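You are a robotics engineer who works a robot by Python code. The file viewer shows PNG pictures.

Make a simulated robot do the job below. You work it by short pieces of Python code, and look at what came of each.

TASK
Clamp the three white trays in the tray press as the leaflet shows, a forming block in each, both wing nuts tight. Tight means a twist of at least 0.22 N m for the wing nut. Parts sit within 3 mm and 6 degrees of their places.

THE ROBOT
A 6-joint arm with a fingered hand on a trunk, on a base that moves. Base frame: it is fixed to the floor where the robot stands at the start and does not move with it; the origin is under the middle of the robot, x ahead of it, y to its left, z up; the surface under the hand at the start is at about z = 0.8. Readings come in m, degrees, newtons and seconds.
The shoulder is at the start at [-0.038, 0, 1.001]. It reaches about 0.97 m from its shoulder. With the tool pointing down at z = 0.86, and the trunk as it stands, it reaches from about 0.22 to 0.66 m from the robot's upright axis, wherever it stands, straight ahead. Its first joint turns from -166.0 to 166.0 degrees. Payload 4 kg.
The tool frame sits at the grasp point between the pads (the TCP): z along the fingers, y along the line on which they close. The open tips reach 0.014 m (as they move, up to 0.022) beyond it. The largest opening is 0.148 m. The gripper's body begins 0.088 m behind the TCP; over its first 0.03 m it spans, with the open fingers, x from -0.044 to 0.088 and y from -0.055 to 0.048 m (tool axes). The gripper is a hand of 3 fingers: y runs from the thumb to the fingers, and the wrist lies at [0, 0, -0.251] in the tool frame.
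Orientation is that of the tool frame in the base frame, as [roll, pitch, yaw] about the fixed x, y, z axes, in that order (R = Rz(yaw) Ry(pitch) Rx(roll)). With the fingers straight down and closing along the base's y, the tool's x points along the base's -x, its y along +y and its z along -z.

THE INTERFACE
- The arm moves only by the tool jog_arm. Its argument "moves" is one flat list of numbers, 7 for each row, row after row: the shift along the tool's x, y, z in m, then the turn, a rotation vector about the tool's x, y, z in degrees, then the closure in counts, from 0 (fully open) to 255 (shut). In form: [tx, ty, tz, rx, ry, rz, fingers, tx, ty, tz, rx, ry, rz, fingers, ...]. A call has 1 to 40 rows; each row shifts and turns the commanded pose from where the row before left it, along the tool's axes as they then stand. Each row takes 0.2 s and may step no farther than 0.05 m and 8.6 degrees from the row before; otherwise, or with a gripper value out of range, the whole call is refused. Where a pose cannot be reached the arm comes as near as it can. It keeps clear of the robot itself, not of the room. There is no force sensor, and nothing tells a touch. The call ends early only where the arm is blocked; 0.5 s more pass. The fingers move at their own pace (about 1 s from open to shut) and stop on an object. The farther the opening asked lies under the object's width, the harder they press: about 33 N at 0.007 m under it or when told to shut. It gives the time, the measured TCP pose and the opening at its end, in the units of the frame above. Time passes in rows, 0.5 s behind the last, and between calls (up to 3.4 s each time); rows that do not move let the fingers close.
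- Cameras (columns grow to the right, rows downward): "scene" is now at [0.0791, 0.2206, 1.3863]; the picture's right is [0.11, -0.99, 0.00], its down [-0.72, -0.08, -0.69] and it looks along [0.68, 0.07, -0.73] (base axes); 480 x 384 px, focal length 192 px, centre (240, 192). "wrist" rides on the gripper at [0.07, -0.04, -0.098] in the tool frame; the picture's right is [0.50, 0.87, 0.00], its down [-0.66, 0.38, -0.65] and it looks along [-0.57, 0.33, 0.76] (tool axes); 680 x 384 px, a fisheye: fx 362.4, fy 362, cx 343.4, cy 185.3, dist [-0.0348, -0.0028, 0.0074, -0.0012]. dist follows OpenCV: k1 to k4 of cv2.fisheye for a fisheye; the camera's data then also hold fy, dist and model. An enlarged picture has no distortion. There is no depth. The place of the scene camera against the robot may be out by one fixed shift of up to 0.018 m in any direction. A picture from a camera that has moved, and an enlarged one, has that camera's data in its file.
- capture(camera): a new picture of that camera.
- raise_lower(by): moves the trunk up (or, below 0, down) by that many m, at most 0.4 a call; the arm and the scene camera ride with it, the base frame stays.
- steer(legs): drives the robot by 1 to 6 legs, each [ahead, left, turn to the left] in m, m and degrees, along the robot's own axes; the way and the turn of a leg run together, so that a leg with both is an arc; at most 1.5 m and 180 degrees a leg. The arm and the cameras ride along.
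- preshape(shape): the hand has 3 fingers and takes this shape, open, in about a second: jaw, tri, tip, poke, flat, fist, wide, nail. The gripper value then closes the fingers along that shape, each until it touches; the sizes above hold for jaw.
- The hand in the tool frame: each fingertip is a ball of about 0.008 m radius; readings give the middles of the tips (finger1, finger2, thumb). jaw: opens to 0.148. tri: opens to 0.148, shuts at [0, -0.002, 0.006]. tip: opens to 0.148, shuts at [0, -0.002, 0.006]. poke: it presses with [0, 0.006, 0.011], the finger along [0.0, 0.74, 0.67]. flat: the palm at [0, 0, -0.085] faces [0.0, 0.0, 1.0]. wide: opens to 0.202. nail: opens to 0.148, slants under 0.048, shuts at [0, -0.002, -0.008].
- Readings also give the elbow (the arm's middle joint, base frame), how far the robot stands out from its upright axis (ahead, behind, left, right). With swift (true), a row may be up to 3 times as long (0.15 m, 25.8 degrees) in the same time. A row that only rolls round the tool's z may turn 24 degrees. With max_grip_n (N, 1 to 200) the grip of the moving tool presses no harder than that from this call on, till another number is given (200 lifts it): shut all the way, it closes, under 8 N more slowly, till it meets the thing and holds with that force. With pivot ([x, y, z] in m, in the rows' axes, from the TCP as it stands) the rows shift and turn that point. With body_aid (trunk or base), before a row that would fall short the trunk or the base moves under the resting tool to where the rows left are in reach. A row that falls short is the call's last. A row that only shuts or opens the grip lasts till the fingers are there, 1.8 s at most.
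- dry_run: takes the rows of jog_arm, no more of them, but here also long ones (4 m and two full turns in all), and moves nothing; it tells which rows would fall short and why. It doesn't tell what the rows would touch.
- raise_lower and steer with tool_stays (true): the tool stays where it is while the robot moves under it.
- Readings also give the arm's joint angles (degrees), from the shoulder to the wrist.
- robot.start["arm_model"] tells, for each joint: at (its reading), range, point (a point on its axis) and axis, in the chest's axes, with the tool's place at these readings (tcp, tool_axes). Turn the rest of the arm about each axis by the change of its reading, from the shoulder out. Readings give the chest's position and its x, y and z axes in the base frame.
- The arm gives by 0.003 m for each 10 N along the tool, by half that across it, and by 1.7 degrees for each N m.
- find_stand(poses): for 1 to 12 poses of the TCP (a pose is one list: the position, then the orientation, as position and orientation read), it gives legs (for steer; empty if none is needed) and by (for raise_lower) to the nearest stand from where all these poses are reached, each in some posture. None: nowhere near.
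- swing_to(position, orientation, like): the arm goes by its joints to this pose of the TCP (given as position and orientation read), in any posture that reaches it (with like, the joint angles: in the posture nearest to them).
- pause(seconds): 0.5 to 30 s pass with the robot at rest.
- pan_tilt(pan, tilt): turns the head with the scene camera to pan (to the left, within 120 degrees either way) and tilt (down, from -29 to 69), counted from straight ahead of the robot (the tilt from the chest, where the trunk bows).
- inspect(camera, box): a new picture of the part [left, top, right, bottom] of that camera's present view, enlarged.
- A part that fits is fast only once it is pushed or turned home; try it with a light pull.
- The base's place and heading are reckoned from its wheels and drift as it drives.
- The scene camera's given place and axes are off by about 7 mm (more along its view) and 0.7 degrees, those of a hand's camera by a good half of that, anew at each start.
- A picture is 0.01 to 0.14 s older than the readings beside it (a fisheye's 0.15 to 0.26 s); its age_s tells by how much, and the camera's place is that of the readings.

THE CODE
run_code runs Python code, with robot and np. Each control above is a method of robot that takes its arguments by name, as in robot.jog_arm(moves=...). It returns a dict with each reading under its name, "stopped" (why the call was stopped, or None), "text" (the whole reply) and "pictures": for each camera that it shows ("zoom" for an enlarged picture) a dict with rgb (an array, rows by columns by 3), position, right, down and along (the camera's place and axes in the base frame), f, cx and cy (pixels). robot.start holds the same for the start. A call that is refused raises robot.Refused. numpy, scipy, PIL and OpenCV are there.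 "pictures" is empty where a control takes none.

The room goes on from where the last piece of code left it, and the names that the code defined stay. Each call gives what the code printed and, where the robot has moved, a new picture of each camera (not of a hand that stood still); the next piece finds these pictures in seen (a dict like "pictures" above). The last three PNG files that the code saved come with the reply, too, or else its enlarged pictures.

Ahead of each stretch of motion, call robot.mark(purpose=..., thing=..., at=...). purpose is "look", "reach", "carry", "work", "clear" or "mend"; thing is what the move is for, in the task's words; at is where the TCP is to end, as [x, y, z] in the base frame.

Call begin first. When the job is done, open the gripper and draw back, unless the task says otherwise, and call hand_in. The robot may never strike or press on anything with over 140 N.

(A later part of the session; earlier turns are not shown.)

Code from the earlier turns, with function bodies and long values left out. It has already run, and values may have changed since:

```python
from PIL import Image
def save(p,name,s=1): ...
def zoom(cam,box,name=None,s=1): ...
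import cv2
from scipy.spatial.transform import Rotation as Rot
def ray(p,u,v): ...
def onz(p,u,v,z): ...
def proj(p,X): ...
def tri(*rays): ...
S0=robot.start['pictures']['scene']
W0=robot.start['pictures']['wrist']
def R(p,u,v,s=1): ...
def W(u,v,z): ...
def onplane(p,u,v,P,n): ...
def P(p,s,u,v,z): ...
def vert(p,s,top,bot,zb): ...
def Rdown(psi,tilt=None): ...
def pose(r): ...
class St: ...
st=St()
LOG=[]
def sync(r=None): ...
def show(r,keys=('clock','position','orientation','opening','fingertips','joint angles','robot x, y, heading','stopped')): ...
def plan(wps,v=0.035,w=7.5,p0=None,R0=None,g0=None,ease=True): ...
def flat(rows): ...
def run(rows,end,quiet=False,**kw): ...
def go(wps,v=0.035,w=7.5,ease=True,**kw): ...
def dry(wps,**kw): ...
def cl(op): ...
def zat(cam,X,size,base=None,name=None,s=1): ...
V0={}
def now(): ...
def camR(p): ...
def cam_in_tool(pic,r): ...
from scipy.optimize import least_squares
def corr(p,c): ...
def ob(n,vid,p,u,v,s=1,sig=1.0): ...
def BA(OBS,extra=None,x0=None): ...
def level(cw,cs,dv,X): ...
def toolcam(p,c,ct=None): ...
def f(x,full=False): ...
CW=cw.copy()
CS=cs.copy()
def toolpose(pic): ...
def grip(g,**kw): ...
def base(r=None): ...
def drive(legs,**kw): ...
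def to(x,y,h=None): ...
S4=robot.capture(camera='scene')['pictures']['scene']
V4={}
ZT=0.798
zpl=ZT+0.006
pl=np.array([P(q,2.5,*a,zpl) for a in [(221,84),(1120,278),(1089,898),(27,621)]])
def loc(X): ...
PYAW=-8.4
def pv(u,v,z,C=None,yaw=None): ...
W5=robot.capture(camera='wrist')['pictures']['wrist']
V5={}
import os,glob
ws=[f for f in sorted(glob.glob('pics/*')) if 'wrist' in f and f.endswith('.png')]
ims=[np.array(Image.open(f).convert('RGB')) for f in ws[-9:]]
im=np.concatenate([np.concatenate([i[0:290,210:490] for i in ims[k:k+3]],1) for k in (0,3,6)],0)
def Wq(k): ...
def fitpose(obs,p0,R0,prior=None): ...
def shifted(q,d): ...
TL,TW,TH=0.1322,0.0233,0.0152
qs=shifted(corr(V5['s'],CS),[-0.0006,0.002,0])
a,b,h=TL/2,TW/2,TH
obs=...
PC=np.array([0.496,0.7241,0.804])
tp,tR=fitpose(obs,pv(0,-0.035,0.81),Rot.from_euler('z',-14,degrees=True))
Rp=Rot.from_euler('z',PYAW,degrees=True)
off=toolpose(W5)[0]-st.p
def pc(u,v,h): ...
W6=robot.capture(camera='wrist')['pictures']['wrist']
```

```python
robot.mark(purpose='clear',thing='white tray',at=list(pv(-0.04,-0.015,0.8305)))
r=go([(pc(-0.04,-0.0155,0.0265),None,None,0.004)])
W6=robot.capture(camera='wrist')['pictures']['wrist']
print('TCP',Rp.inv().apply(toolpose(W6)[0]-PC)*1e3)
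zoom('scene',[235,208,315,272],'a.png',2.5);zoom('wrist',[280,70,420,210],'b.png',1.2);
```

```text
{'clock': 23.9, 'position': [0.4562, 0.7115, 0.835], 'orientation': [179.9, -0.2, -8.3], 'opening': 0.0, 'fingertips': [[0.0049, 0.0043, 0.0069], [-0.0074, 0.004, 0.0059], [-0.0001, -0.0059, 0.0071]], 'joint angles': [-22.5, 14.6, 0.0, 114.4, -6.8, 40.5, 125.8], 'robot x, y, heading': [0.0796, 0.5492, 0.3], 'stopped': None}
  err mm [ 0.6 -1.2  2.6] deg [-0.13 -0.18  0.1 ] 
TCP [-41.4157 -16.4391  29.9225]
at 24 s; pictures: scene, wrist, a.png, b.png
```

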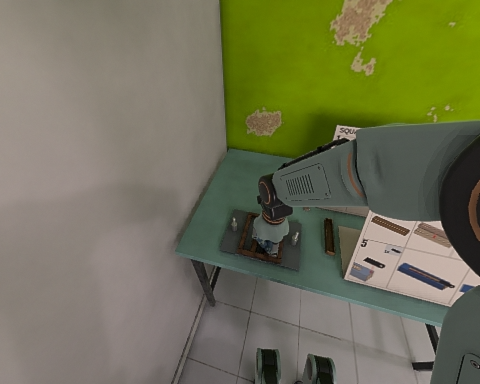

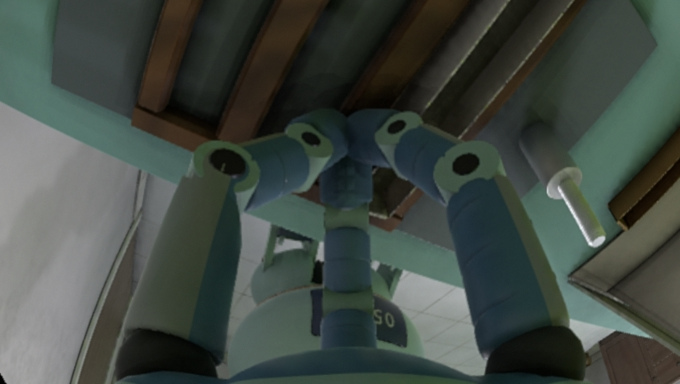

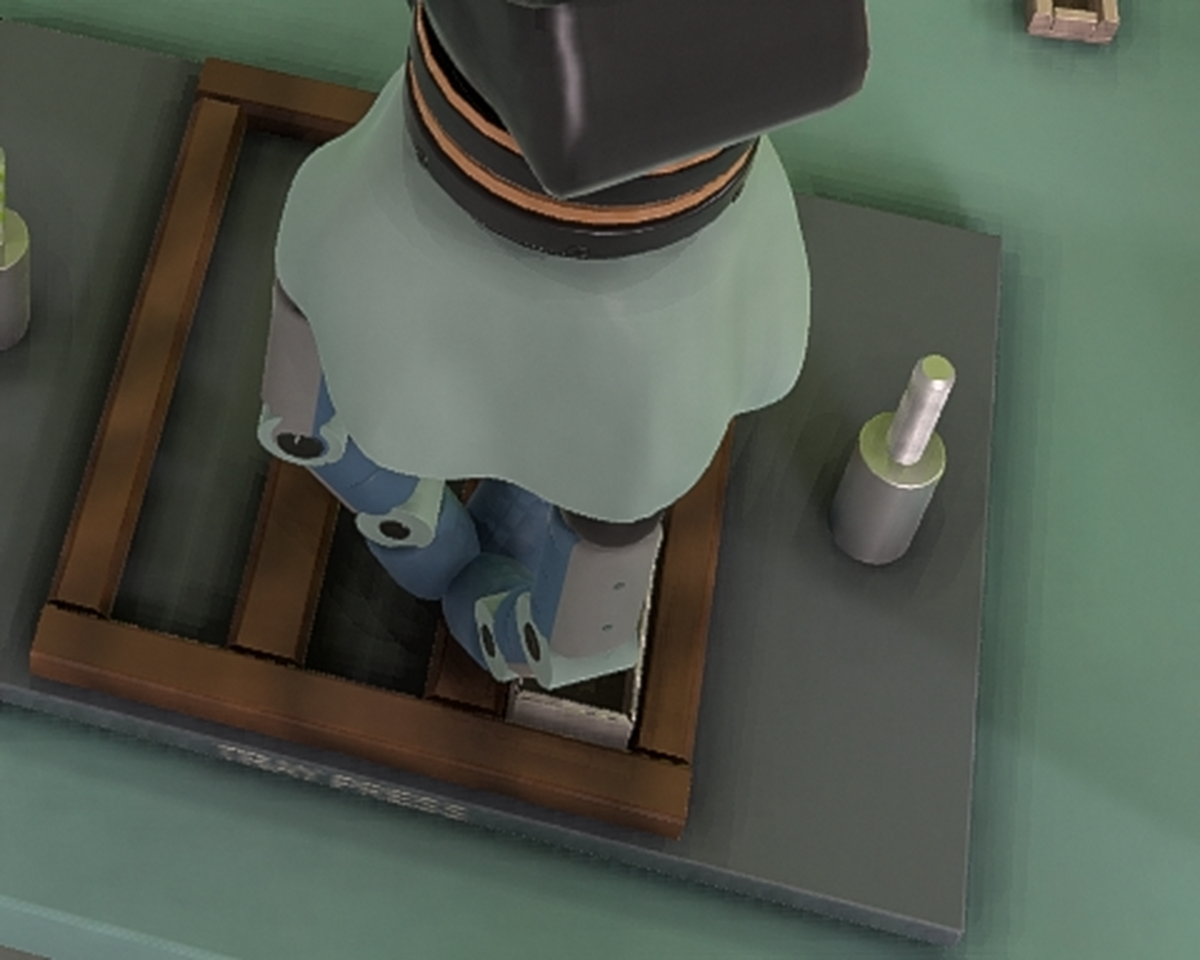

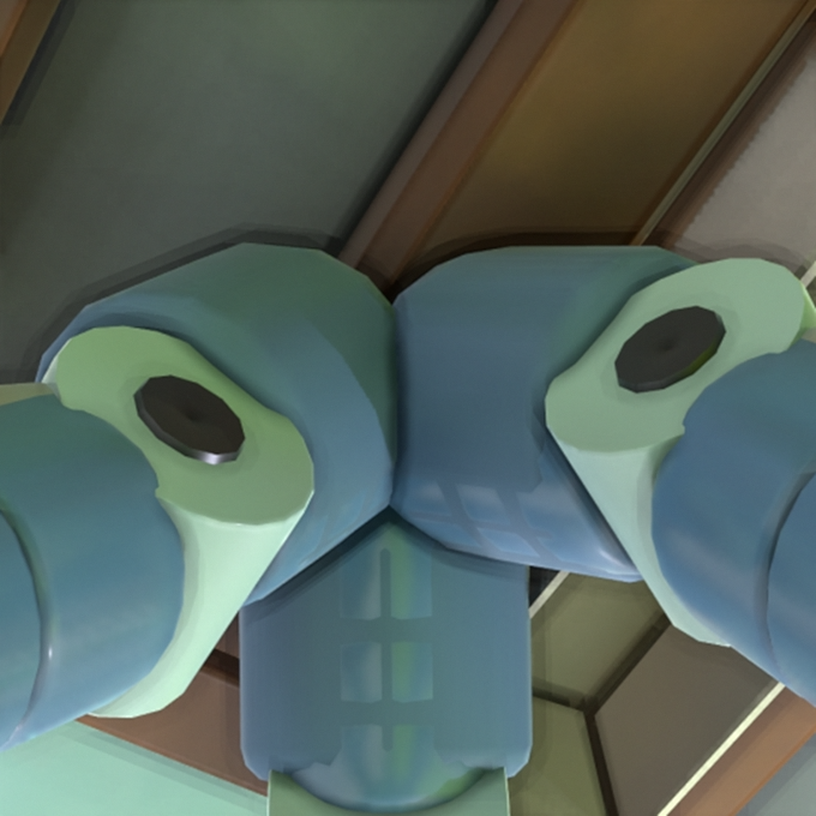

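```python
EU=Rp.apply([1,0,0]);EV=Rp.apply([0,1,0])
def T(X): X=np.atleast_2d(X);return np.squeeze(np.stack([X@EU,X@EV,X[:,2]],1))
def B(u,v,z): return u*EU+v*EV+np.array([0,0,z])
s0=corr(S0,CS);s4=corr(S4,CS)
for n,a,b in [('rear TL',(457,265),(844,313)),('front TL',(423,364),(952,451)),('paint',(538,155),(933,186)),('paint2',(637,41),(1133,61)),('paint3',(713,228),(1120,269)),('table BL',(338,333),(574,371)),('table FL',(89,539),(439,630))]:
    X_,e_=tri(R(s0,*a,2.5),R(s4,*b,2.5));print(n,T(X_),e_)
print('rear TR',T(onz(s0,732/2.5,300/2.5,1.05)))
w0=corr(W0,CW)
print('rear BR',T(onz(w0,783/2,483/2,0.8)),'foot',T(onz(w0,642/2,583/2,0.8)),'front BR',T(onz(w0,985/2,190/2,0.8)))
print('nut2',T(onz(corr(V0['w_nut2'],CW),369,340,ZT+0.011)))
print('wall-left corner line',[T(onplane(s4,u/2.5,v/2.5,B(0.88,0,0),EU)) for u,v in[(552,10),(568,360)]])
print('left wall floor',[T(onz(s4,u/2.5,v/2.5,0)) for u,v in[(445,955),(515,755)]])
print('robot',T(base()[0]))
```

```text
rear TL [0.7035 0.6203 1.0649] [0.0007493460207862382, 0.0007493460207864077]
front TL [0.4534 0.5396 1.0617] [0.0009423112253290614, 0.0009423112253292192]
paint [0.8603 0.5366 1.1785] [0.00025284323109759515, 0.0002528432310979098]
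paint2 [0.8713 0.3926 1.3098] [0.0011368264069953145, 0.0011368264069953461]
paint3 [0.8734 0.2572 1.0958] [0.00048632388689866756, 0.0004863238868988068]
table BL [0.8505 1.0481 0.8035] [0.0023501522927207724, 0.0023501522927207984]
table FL [0.2587 1.0429 0.8026] [0.0006835342780891328, 0.0006835342780890939]
rear TR [0.7351 0.2081 1.05  ]
rear BR [0.5659 0.2076 0.8   ] foot [0.7486 0.2057 0.8   ] front BR [0.3073 0.1291 0.8   ]
nut2 [0.8054 0.2266 0.809 ]
wall-left corner line [array([0.88  , 1.07  , 1.3366]), array([0.88  , 1.0708, 0.8049])]
left wall floor [array([-0.0688,  1.0648,  0.    ]), array([0.3067, 1.0644, 0.    ])]
robot [-0.0015  0.5549  0.    ]
at 24 s; pictures: none, as the robot has not moved
```

```python
robot.mark(purpose='clear',thing='white tray',at=list(pv(-0.04,-0.012,1.04)))
r=go([(pc(-0.04,-0.012,0.075),None,None,0.02)])
W7=robot.capture(camera='wrist')['pictures']['wrist'];save(W7,'a.png',2)
V7={'s':zoom('scene',[235,208,315,272],'b.png',2.5)}
r7=r
S7=robot.capture(camera='scene')['pictures']['scene']
r=robot.raise_lower(by=0.167);st.last=r;print(r['text']);sync()
W8=robot.capture(camera='wrist')['pictures']['wrist'];save(W8,'c.png',2)
```

```text
{'clock': 25.1, 'position': [0.4563, 0.7146, 0.8802], 'orientation': [-180.0, -0.2, -8.3], 'opening': 0.0, 'fingertips': [[0.0051, 0.0033, 0.007], [-0.0074, 0.004, 0.0059], [-0.0001, -0.0059, 0.0071]], 'joint angles': [-23.2, 10.3, 0.0, 111.9, -6.0, 47.4, 125.3], 'robot x, y, heading': [0.0796, 0.5493, 0.3], 'stopped': None}
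  err mm [ 0.2 -1.6 -0.7] deg [-0.03 -0.2   0.1 ] 
clock: 27.7
position: [0.4529, 0.7168, 1.0472]
orientation: [180.0, -0.2, -8.2]
opening: 0.0
shape: jaw
fingertips: [[0.0051, 0.0033, 0.007], [-0.0074, 0.004, 0.0059], [-0.0001, -0.0059, 0.0071]]
joint angles: [-23.9, 13.7, 0.0, 117.8, -2.3, 44.8, 123.9]
elbow: [0.2111, 0.5977, 1.5157]
trunk travel left (down, up): [-0.317, 0.0]
robot x, y, heading: [0.0795, 0.5493, 0.3]
stands out: [0.476, 0.26, 0.332, 0.26]
chest position: [0.0388, 0.5485, 1.171]
chest axes: [[0.9978, 0.0031, -0.0662], [-0.0031, 1.0, 0.0], [0.0662, 0.0003, 0.9978]]
head pan, tilt: [6.2, 46.7]
at 28 s; pictures: scene, wrist, a.png, b.png, c.png
```

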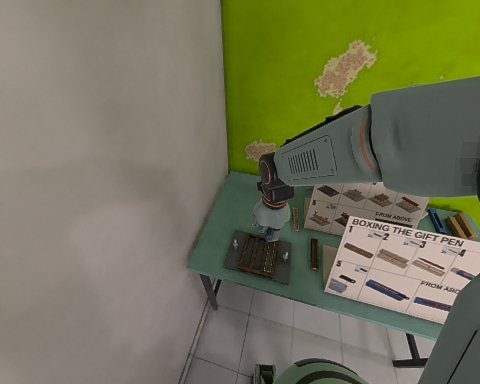

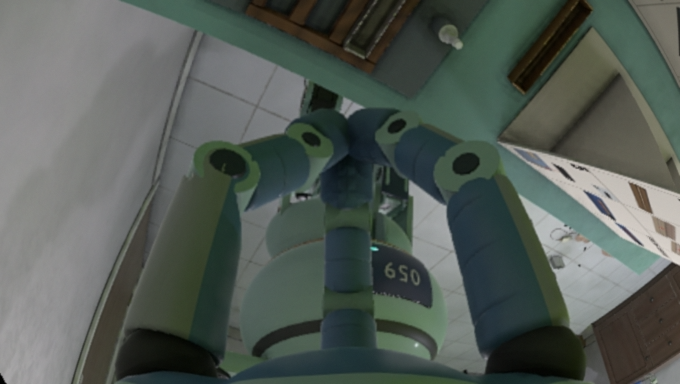

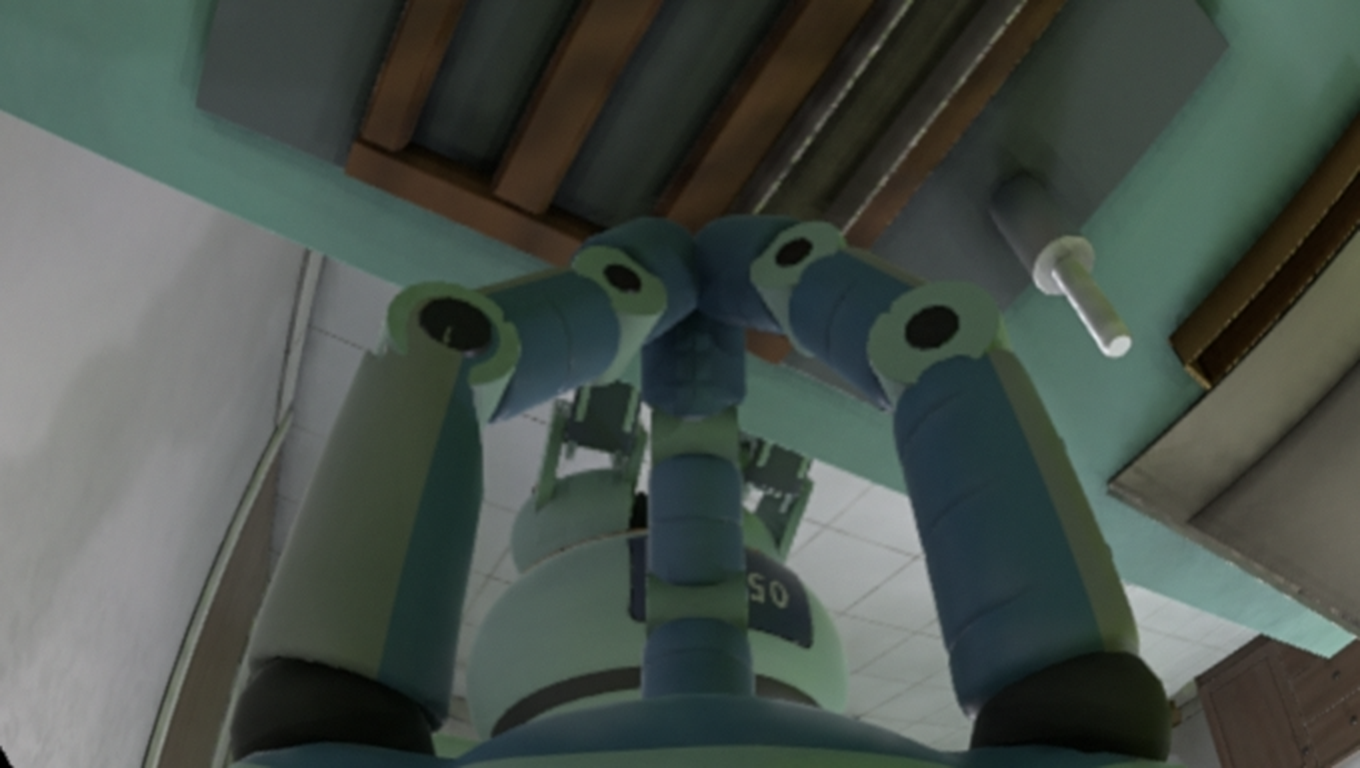

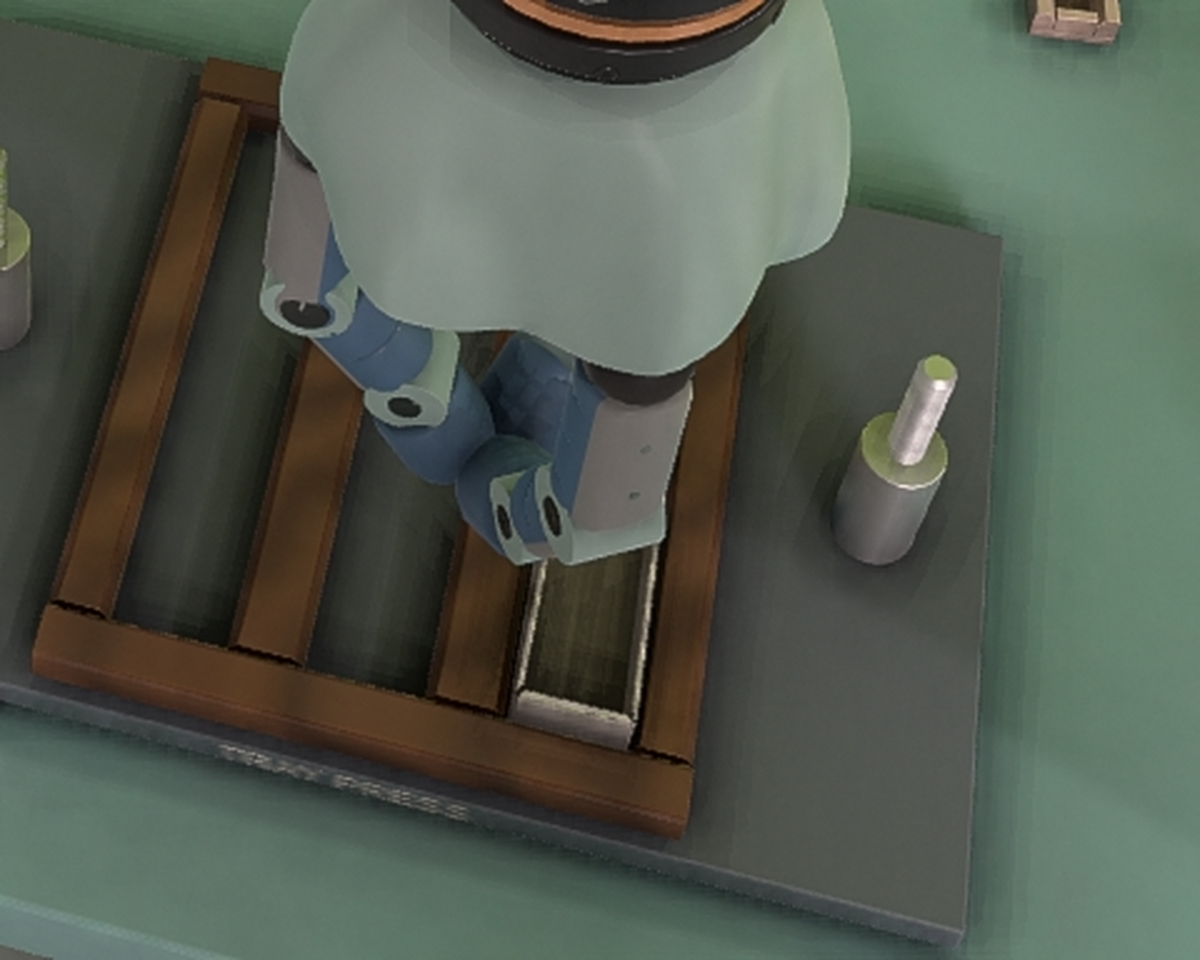

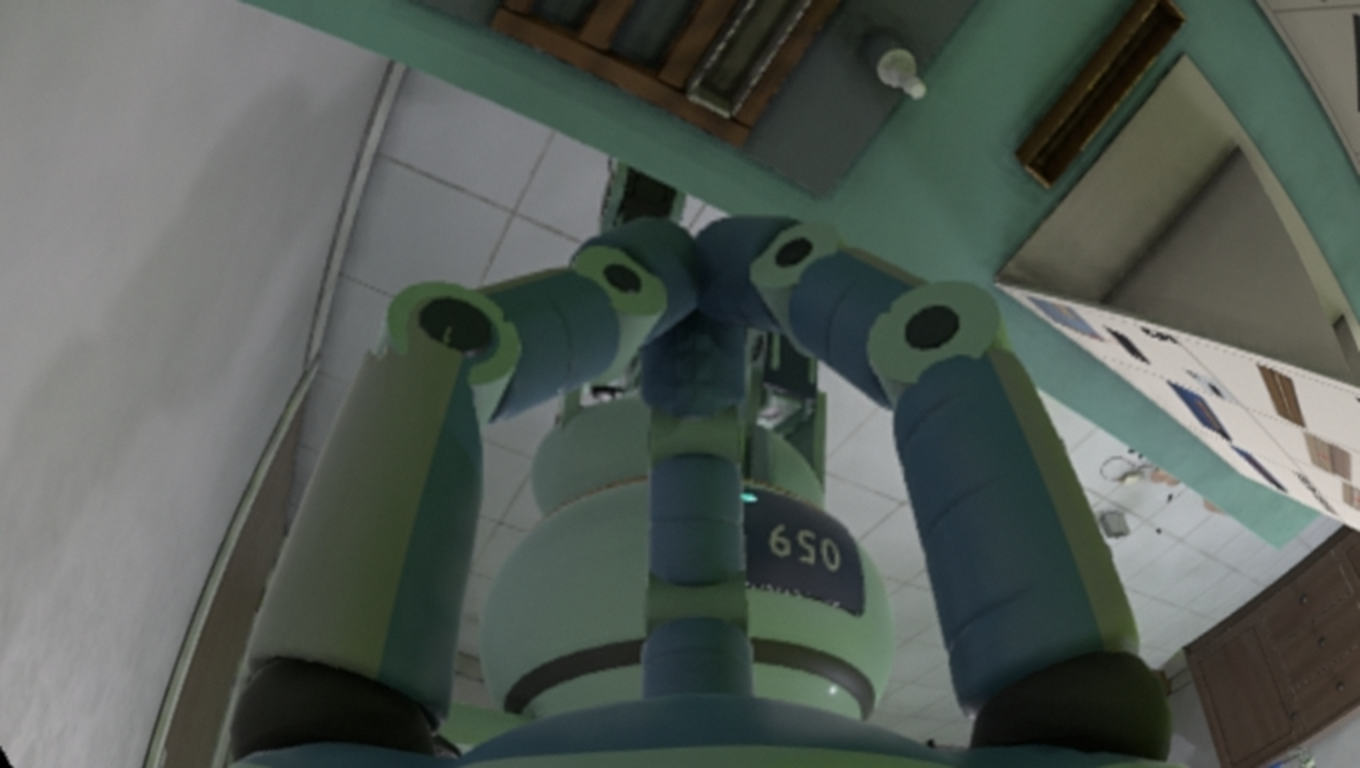

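```python
r8=st.last
def chest(r): return np.array(r['chest position']),np.array(r['chest axes']).T
def inchest(p,r):
    c,M=chest(r);q=dict(p);q['position']=M.T@(p['position']-c)
    for k in('right','down','along'): q[k]=M.T@p[k]
    return q
w7=inchest(corr(W7,CW),r7);w8=inchest(corr(W8,CW),r8);w6=inchest(corr(W5,CW),LOG[-4])
c8,M8=chest(r8);b8=base()[0]
X_,e_=tri(R(w7,810,647,2),R(w8,863,616,2));print('screen top corner',X_,e_,c8+M8@X_-b8)
X_,e_=tri(R(w6,567,660,2),R(w6,567,660,2)) if 0 else (None,None)
S8=robot.capture(camera='scene')['pictures']['scene'];print(S8['position']-b8,S8['along'])
zoom('scene',[230,320,390,384],'a.png',2.5)
V8={'torso':zoom('wrist',[230,170,460,370],'b.png',1.5)}
AM=robot.start['arm_model']
def fk(j,r=None):
    pts=[np.array(p,float) for p in AM['point']]+[np.array(AM['tcp'])];ax=[np.array(a,float) for a in AM['axis']];Tl=np.array(AM['tool_axes']).T
    for i in range(7):
        if not ax[i].any(): continue
        Rr=Rot.from_rotvec(ax[i]/np.linalg.norm(ax[i])*np.radians(j[i]-AM['at'][i]));o=pts[i].copy()
        pts=[p if k<=i else o+Rr.apply(p-o) for k,p in enumerate(pts)];ax=[a if k<=i else Rr.apply(a) for k,a in enumerate(ax)];Tl=Rr.as_matrix()@Tl
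    if r is not None:
        c,M=chest(r);pts=[c+M@p for p in pts];ax=[M@a for a in ax];Tl=M@Tl
    return np.array(pts),np.array(ax),Tl
pts,ax,Tl=fk(r8['joint angles'],r8);print(pts,ax)
q=corr(S8,CS);z=zoom('scene',[245,100,385,212]);V8['arm']=z;zq=corr(z,CS)
im=cv2.resize(z['rgb'].astype(np.uint8),None,fx=2.5,fy=2.5,interpolation=cv2.INTER_CUBIC)
Wc=pts[5];fa=ax[4];up=np.cross(fa,ax[3]);up*=np.sign(up[2])
for d in np.arange(0,0.26,0.05):
    for k,col in((0,(255,0,0)),(-0.04,(0,255,0)),(0.04,(0,255,0)),(-0.06,(0,0,255))):
        u,v=proj(zq,Wc-fa*d+up*k)[0]*2.5;cv2.circle(im,(int(u),int(v)),4,col,-1)
Image.fromarray(im).save('c.png')
```

```text
screen top corner [ 0.1388 -0.078  -0.2615] [0.0007125555572886308, 0.0007125555572886776] [ 0.0807 -0.0784  0.9009]
[0.0589 0.2204 1.5541] [ 0.6826  0.0764 -0.7268]
[[0.0576 0.5485 1.0019]
 [0.0687 0.5486 1.169 ]
 [0.1002 0.5595 1.2763]
 [0.2066 0.6    1.5153]
 [0.3021 0.644  1.4641]
 [0.4521 0.7158 1.298 ]
 [0.4524 0.7158 1.228 ]
 [0.4533 0.7158 1.0473]] [[-0.0662 -0.0003 -0.9978]
 [-0.4071  0.913   0.0268]
 [ 0.      0.      0.    ]
 [-0.4071  0.913   0.0268]
 [ 0.6383  0.3054 -0.7066]
 [-0.433   0.9014 -0.0015]
 [ 0.0044  0.0003 -1.    ]]
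at 28 s; pictures: a.png, b.png, c.png
```

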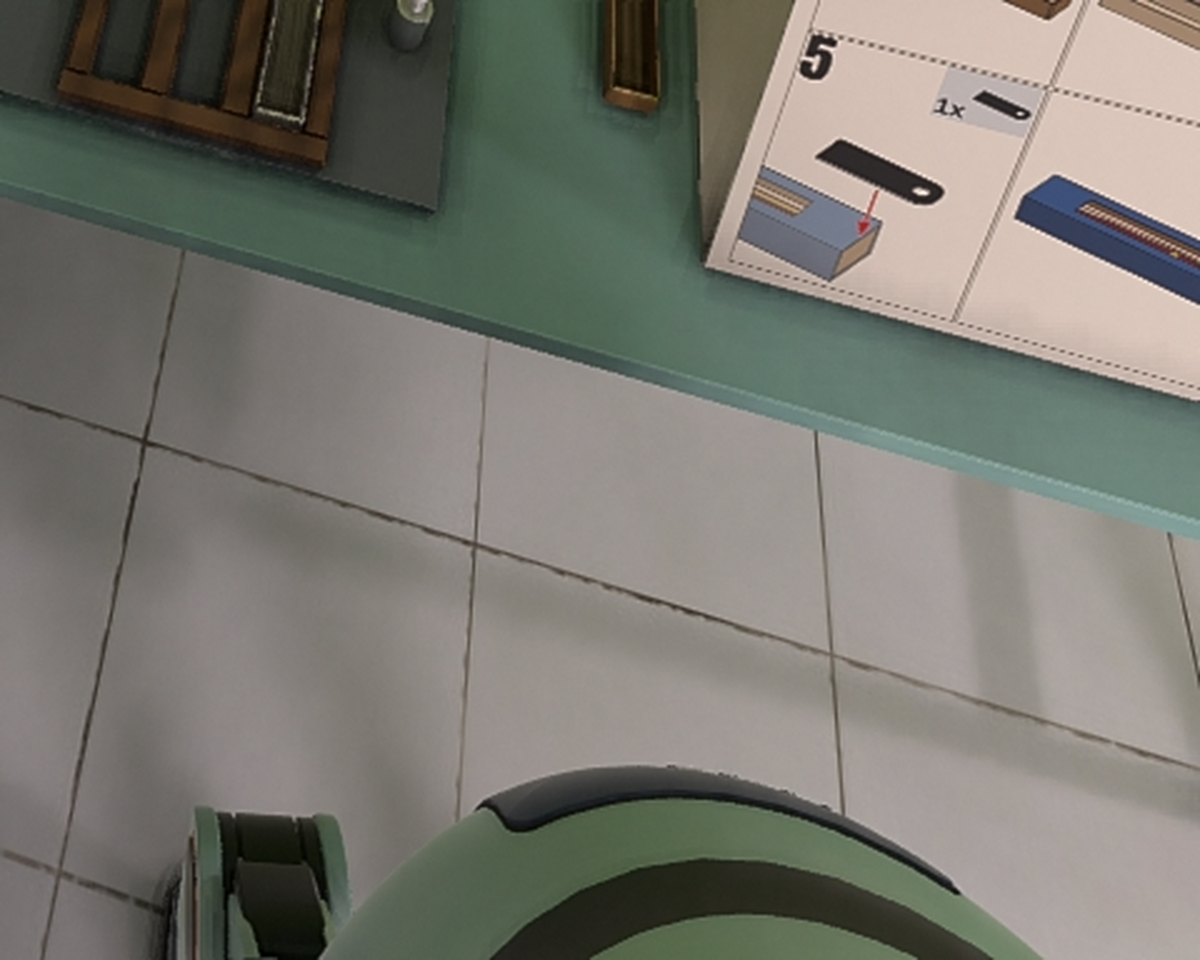

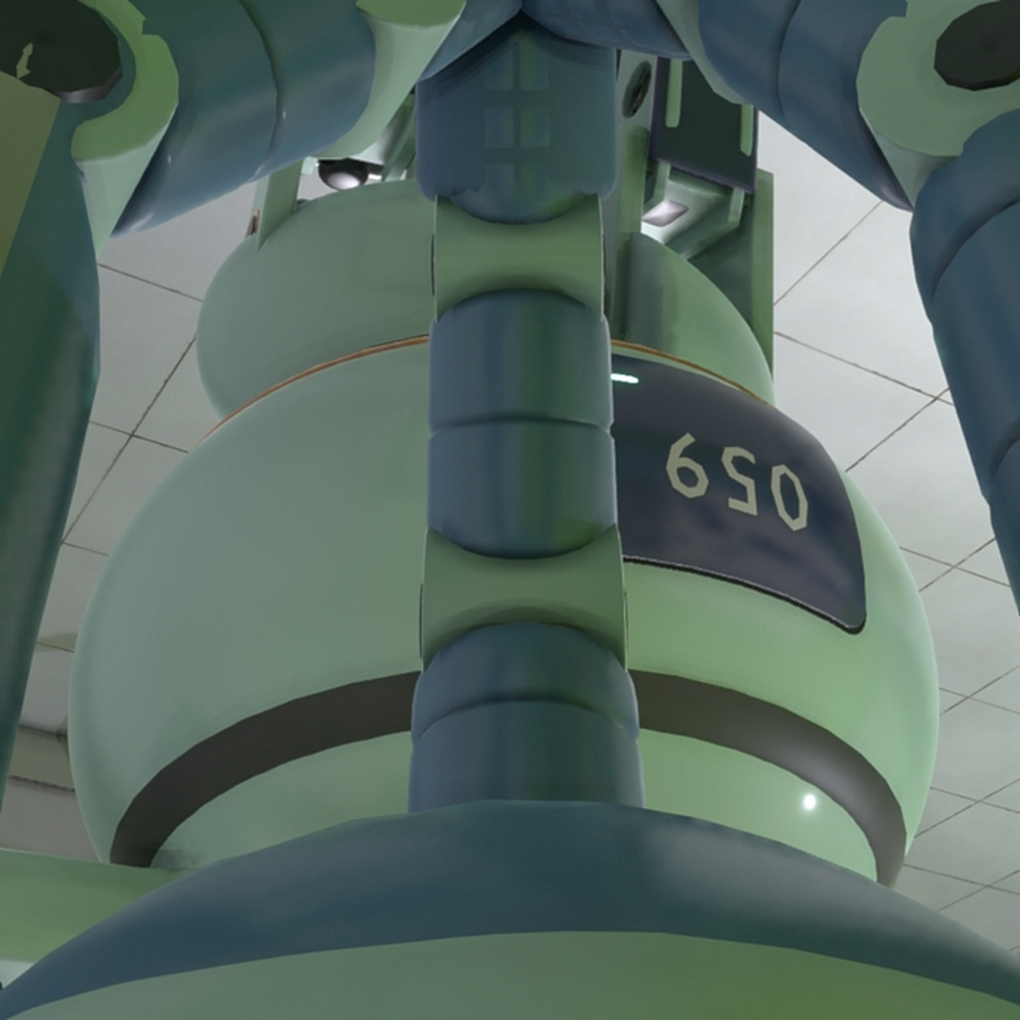

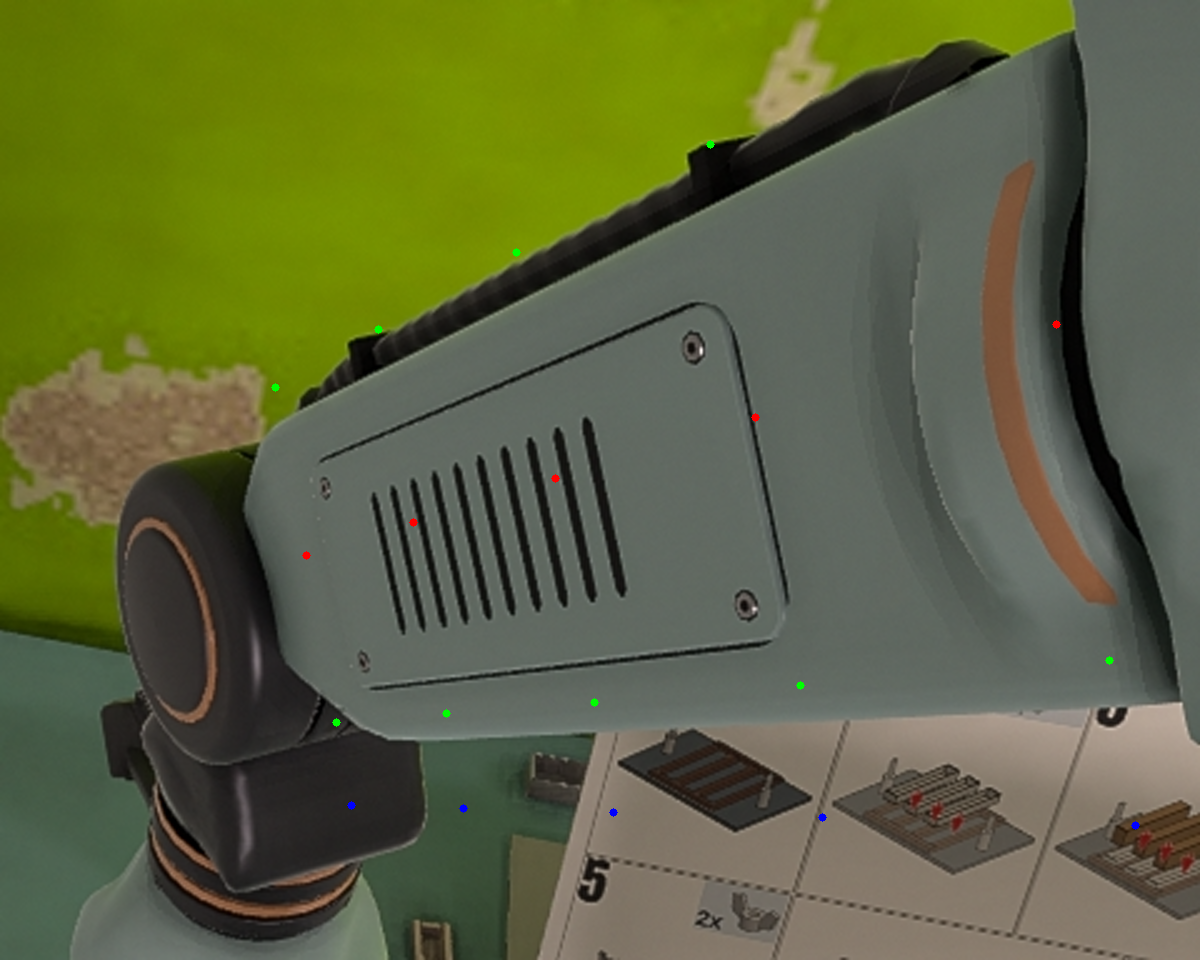

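```python
zz=corr(zoom('scene',[230,320,390,384]),CS)
for (u,v),z in [((660,765),0.87),((660,765),0.82),((480,802),0.86),((960,890),0.89),((800,797),0.85),((330,950),0.85),((270,810),0.45),((270,810),0.2)]:
    X_=P(zz,2.5,u,v,z);print((u,v),z,T(X_)-T(b8),X_-b8)
print('table edge',[T(P(zz,2.5,u,v,ZT)) for u,v in [(0,180),(600,345),(1200,510)]],'base',T(b8))
V8['press']=zoom('scene',[218,222,298,286],'a.png',2.5)
q=corr(V8['press'],CS)
V8['back']=zoom('scene',[270,165,350,229],'b.png',2.5)
```

```text
(660, 765) 0.87 [0.1115 0.0242 0.87  ] [0.1138 0.0077 0.87  ]
(660, 765) 0.82 [0.1178 0.0096 0.82  ] [ 0.1179 -0.0077  0.82  ]
(480, 802) 0.86 [0.0858 0.083  0.86  ] [0.097  0.0696 0.86  ]
(960, 890) 0.89 [ 0.1023 -0.065   0.89  ] [ 0.0917 -0.0792  0.89  ]
(800, 797) 0.85 [ 0.1181 -0.0303  0.85  ] [ 0.1124 -0.0472  0.85  ]
(330, 950) 0.85 [0.035  0.1277 0.85  ] [0.0533 0.1212 0.85  ]
(270, 810) 0.45 [0.087  0.1148 0.45  ] [0.1029 0.1009 0.45  ]
(270, 810) 0.2 [0.1008 0.0907 0.2   ] [0.113 0.075 0.2  ]
table edge [array([0.2616, 0.8722, 0.798 ]), array([0.2642, 0.5836, 0.798 ]), array([0.2665, 0.3316, 0.798 ])] base [-0.0016  0.555   0.    ]
at 28 s; pictures: a.png, b.png
```

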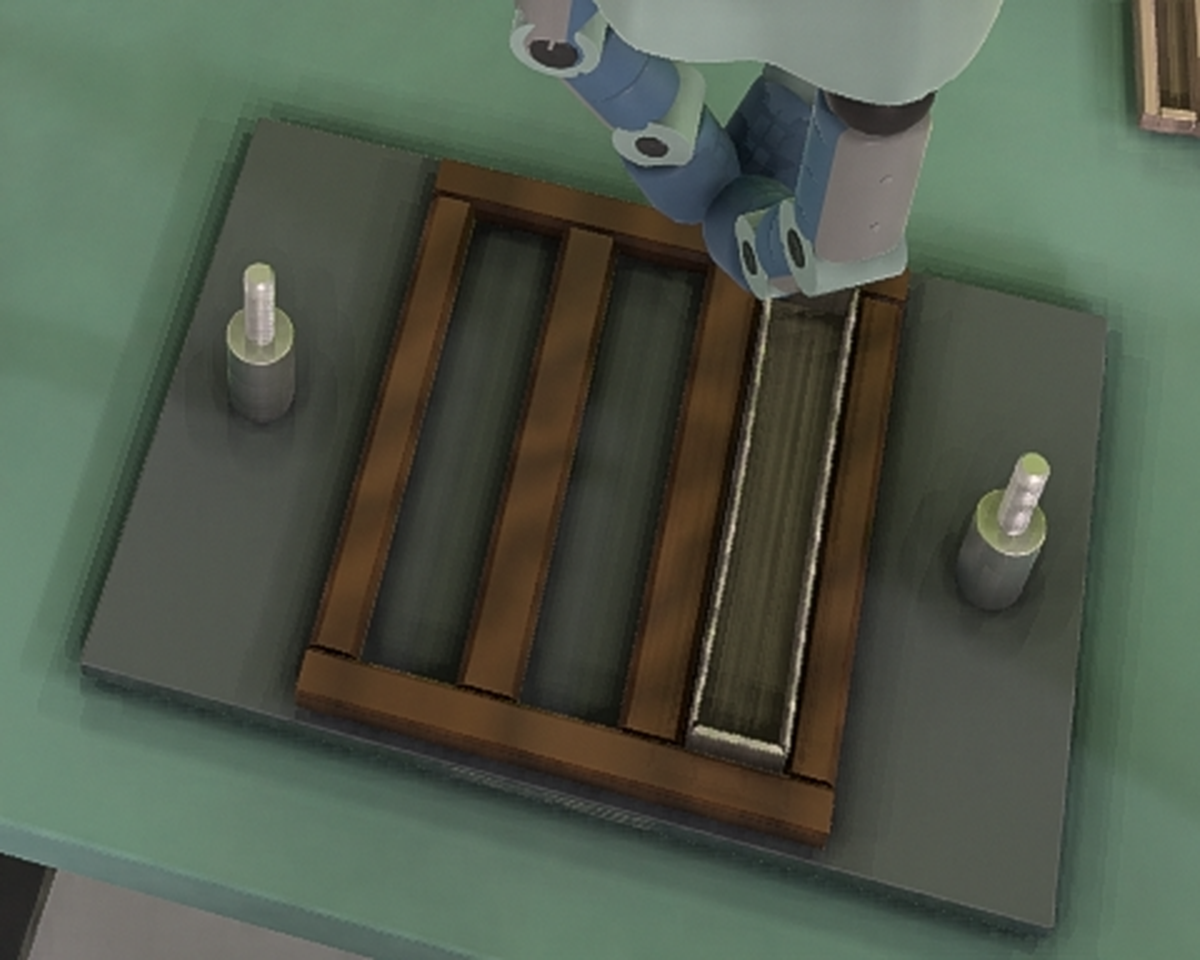

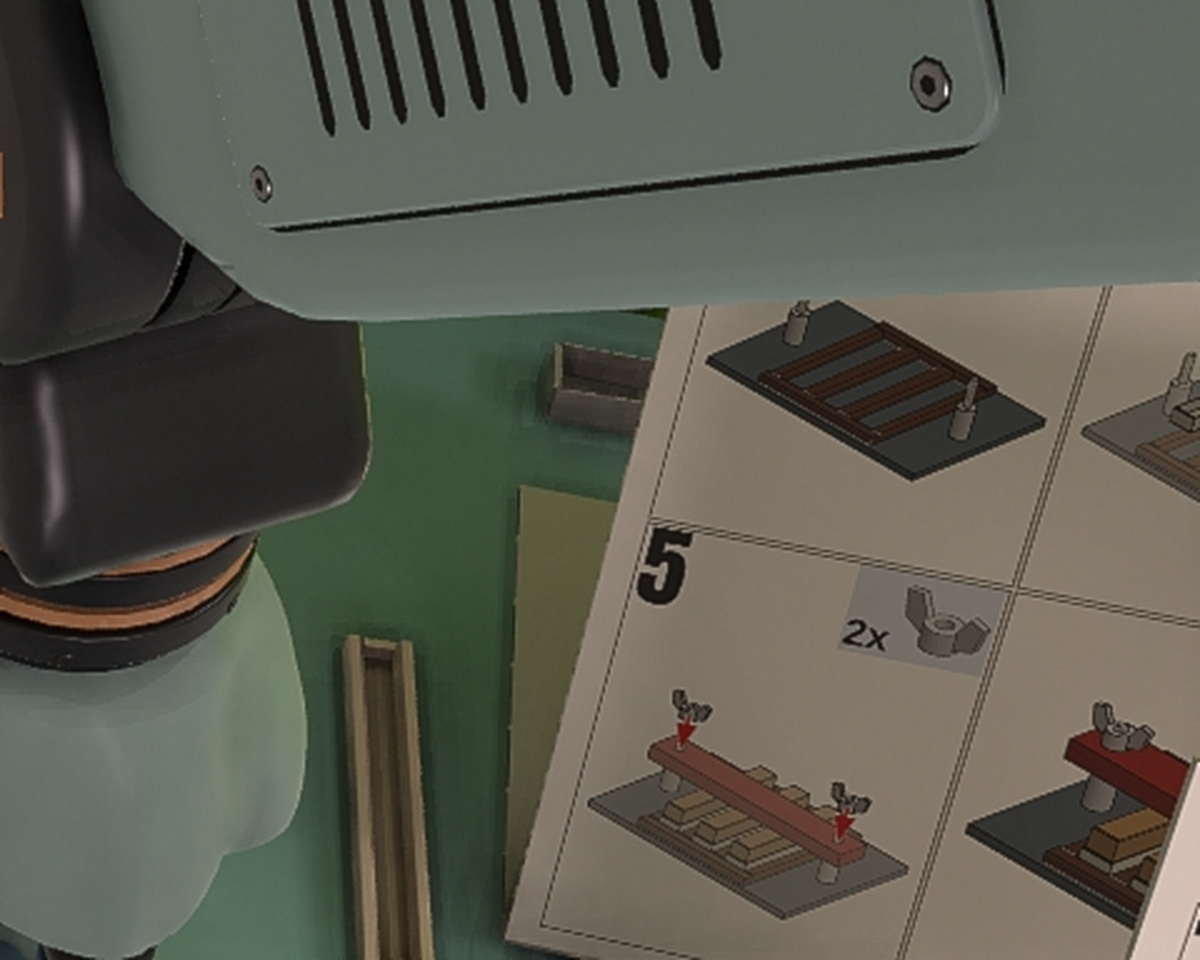

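```python
robot.mark(purpose='reach',thing='white tray',at=list(B(0.811,0.545,0.817)))
tb=T(base()[0]);g=B(tb[0]+0.125,tb[1]-0.005,0)
r=drive([to(g[0],g[1])]);sync();print(T(base()[0]),T(st.p),r['chest position'])
zz=corr(zoom('scene',[230,320,390,384],'a.png',2),CS)
st.g=cl(0.06)
dry([(B(0.66,0.735,1.03),Rdown(45),None),(B(0.765,0.70,0.985),Rdown(82),None),(B(0.81,0.6,0.9),None,None),(B(0.811,0.55,0.816),None,None)])
```

```text
{'clock': 29.5, 'position': [0.5764, 0.6937, 1.0473], 'orientation': [179.9, 0.0, -8.1], 'opening': 0.0, 'fingertips': [[0.0051, 0.0033, 0.007], [-0.0074, 0.004, 0.0059], [-0.0001, -0.0059, 0.0071]], 'joint angles': [-23.8, 13.7, 0.0, 117.6, -2.3, 45.2, 123.8], 'robot x, y, heading': [0.1988, 0.5254, 0.4], 'stopped': None}
  err mm [4.5 0.1 0.1] deg [-0.07  0.21 -0.  ]
[0.1199 0.5488 0.    ] [0.4689 0.7705 1.0473] [0.1621, 0.5257, 1.1708]
20 every row is in reach
fingertips at the last pose, as now bent (base frame): [[0.888, 0.43, 0.809], [0.886, 0.418, 0.81], [0.877, 0.426, 0.809]]
at 30 s; pictures: scene, wrist, a.png
```

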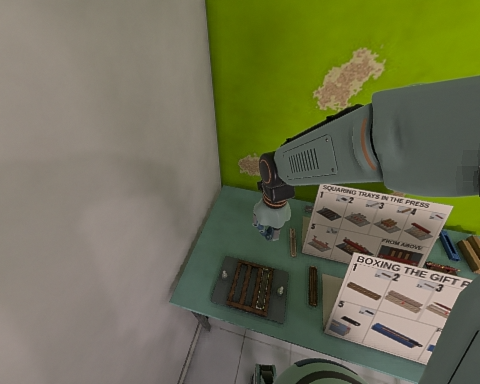

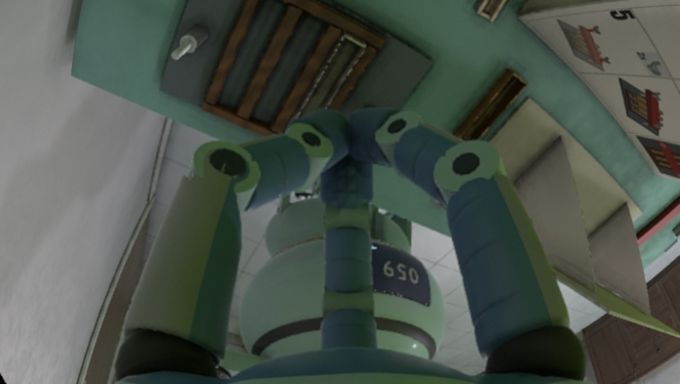

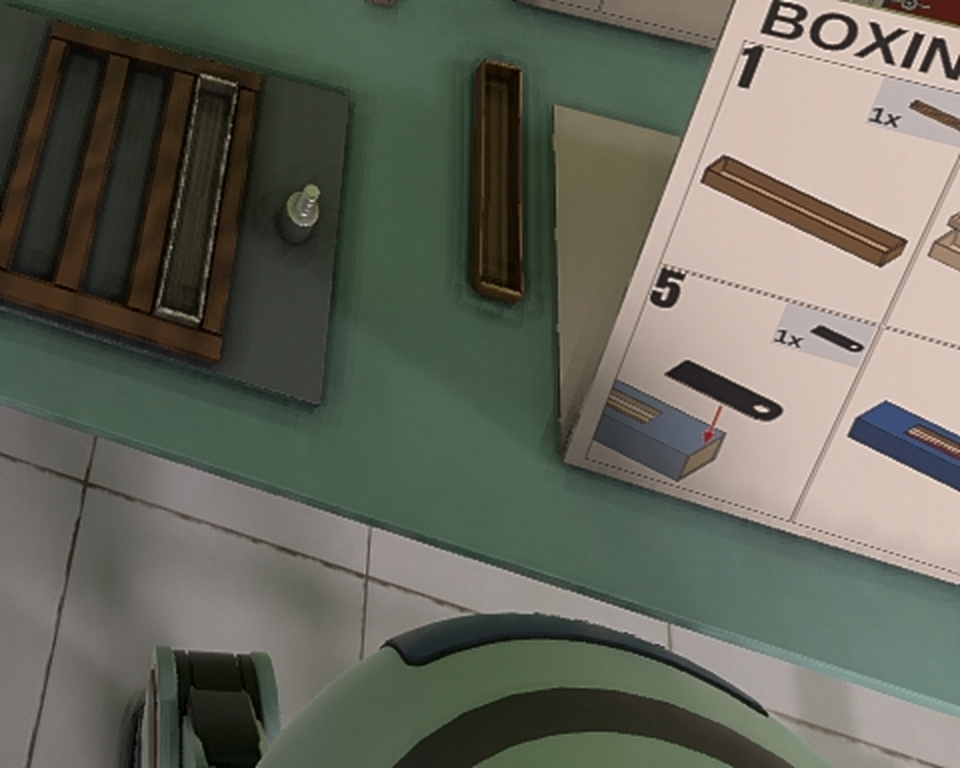

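```python
r=go([(B(0.66,0.735,1.03),Rdown(45),None),(B(0.765,0.695,0.975),Rdown(82),None)])
W9=robot.capture(camera='wrist')['pictures']['wrist'];save(W9,'a.png',2);S9=robot.capture(camera='scene')['pictures']['scene']
print(T(toolpose(W9)[0]))
```

```text
{'clock': 32.9, 'position': [0.8595, 0.5737, 0.9736], 'orientation': [-180.0, 0.1, 81.9], 'opening': 0.0592, 'fingertips': [[0.0333, 0.0189, 0.0057], [-0.0328, 0.0191, 0.0059], [0.0004, -0.0385, 0.0055]], 'joint angles': [-4.0, 54.3, 0.0, 56.4, -0.4, 65.4, 12.5], 'robot x, y, heading': [0.1989, 0.5253, 0.4], 'stopped': None}
  err mm [ 1.2 -2.1 -1.4] deg [-0.1   0.01 -0.1 ] 
[0.7661 0.6935 0.9746]
at 33 s; pictures: scene, wrist, a.png
```

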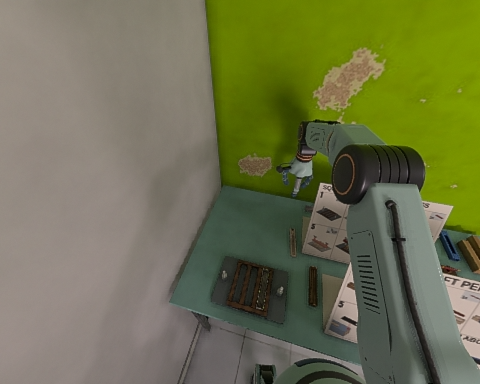

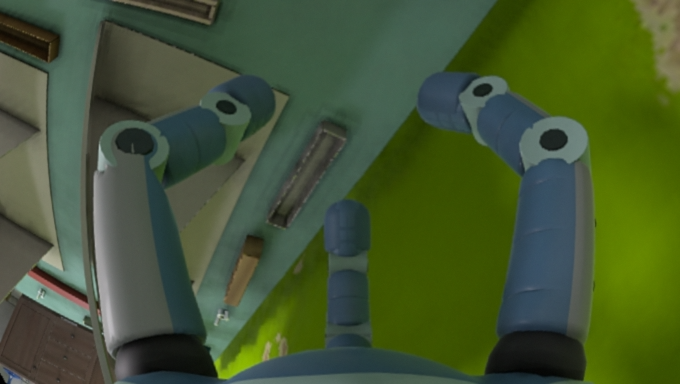

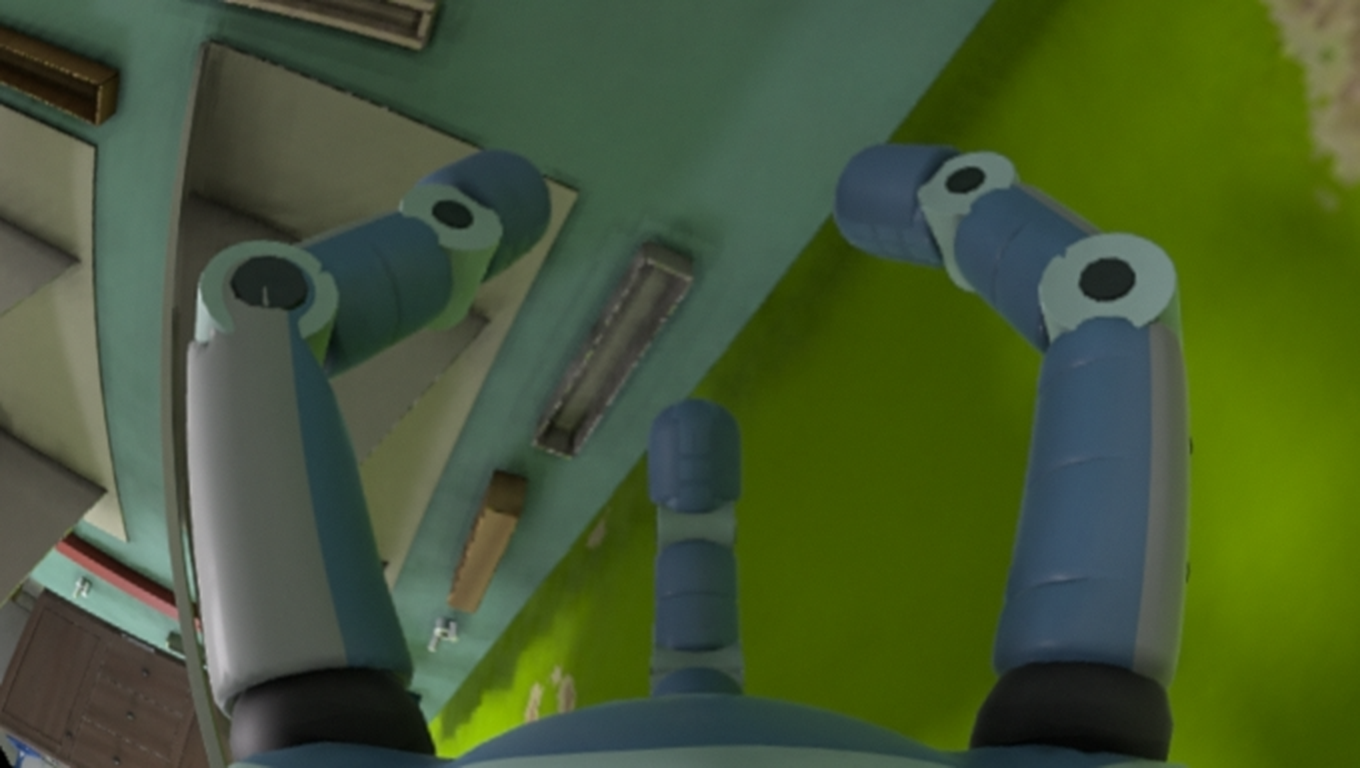

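```python
V9={}
V9['tray']=zoom('wrist',[245,115,365,235],'a.png',1.5)
V9['blk']=zoom('wrist',[190,225,304,339],'b.png',1.5)
V9['s']=zoom('scene',[230,130,340,218],'c.png',2.5)
```

```text
at 33 s; pictures: a.png, b.png, c.png
```

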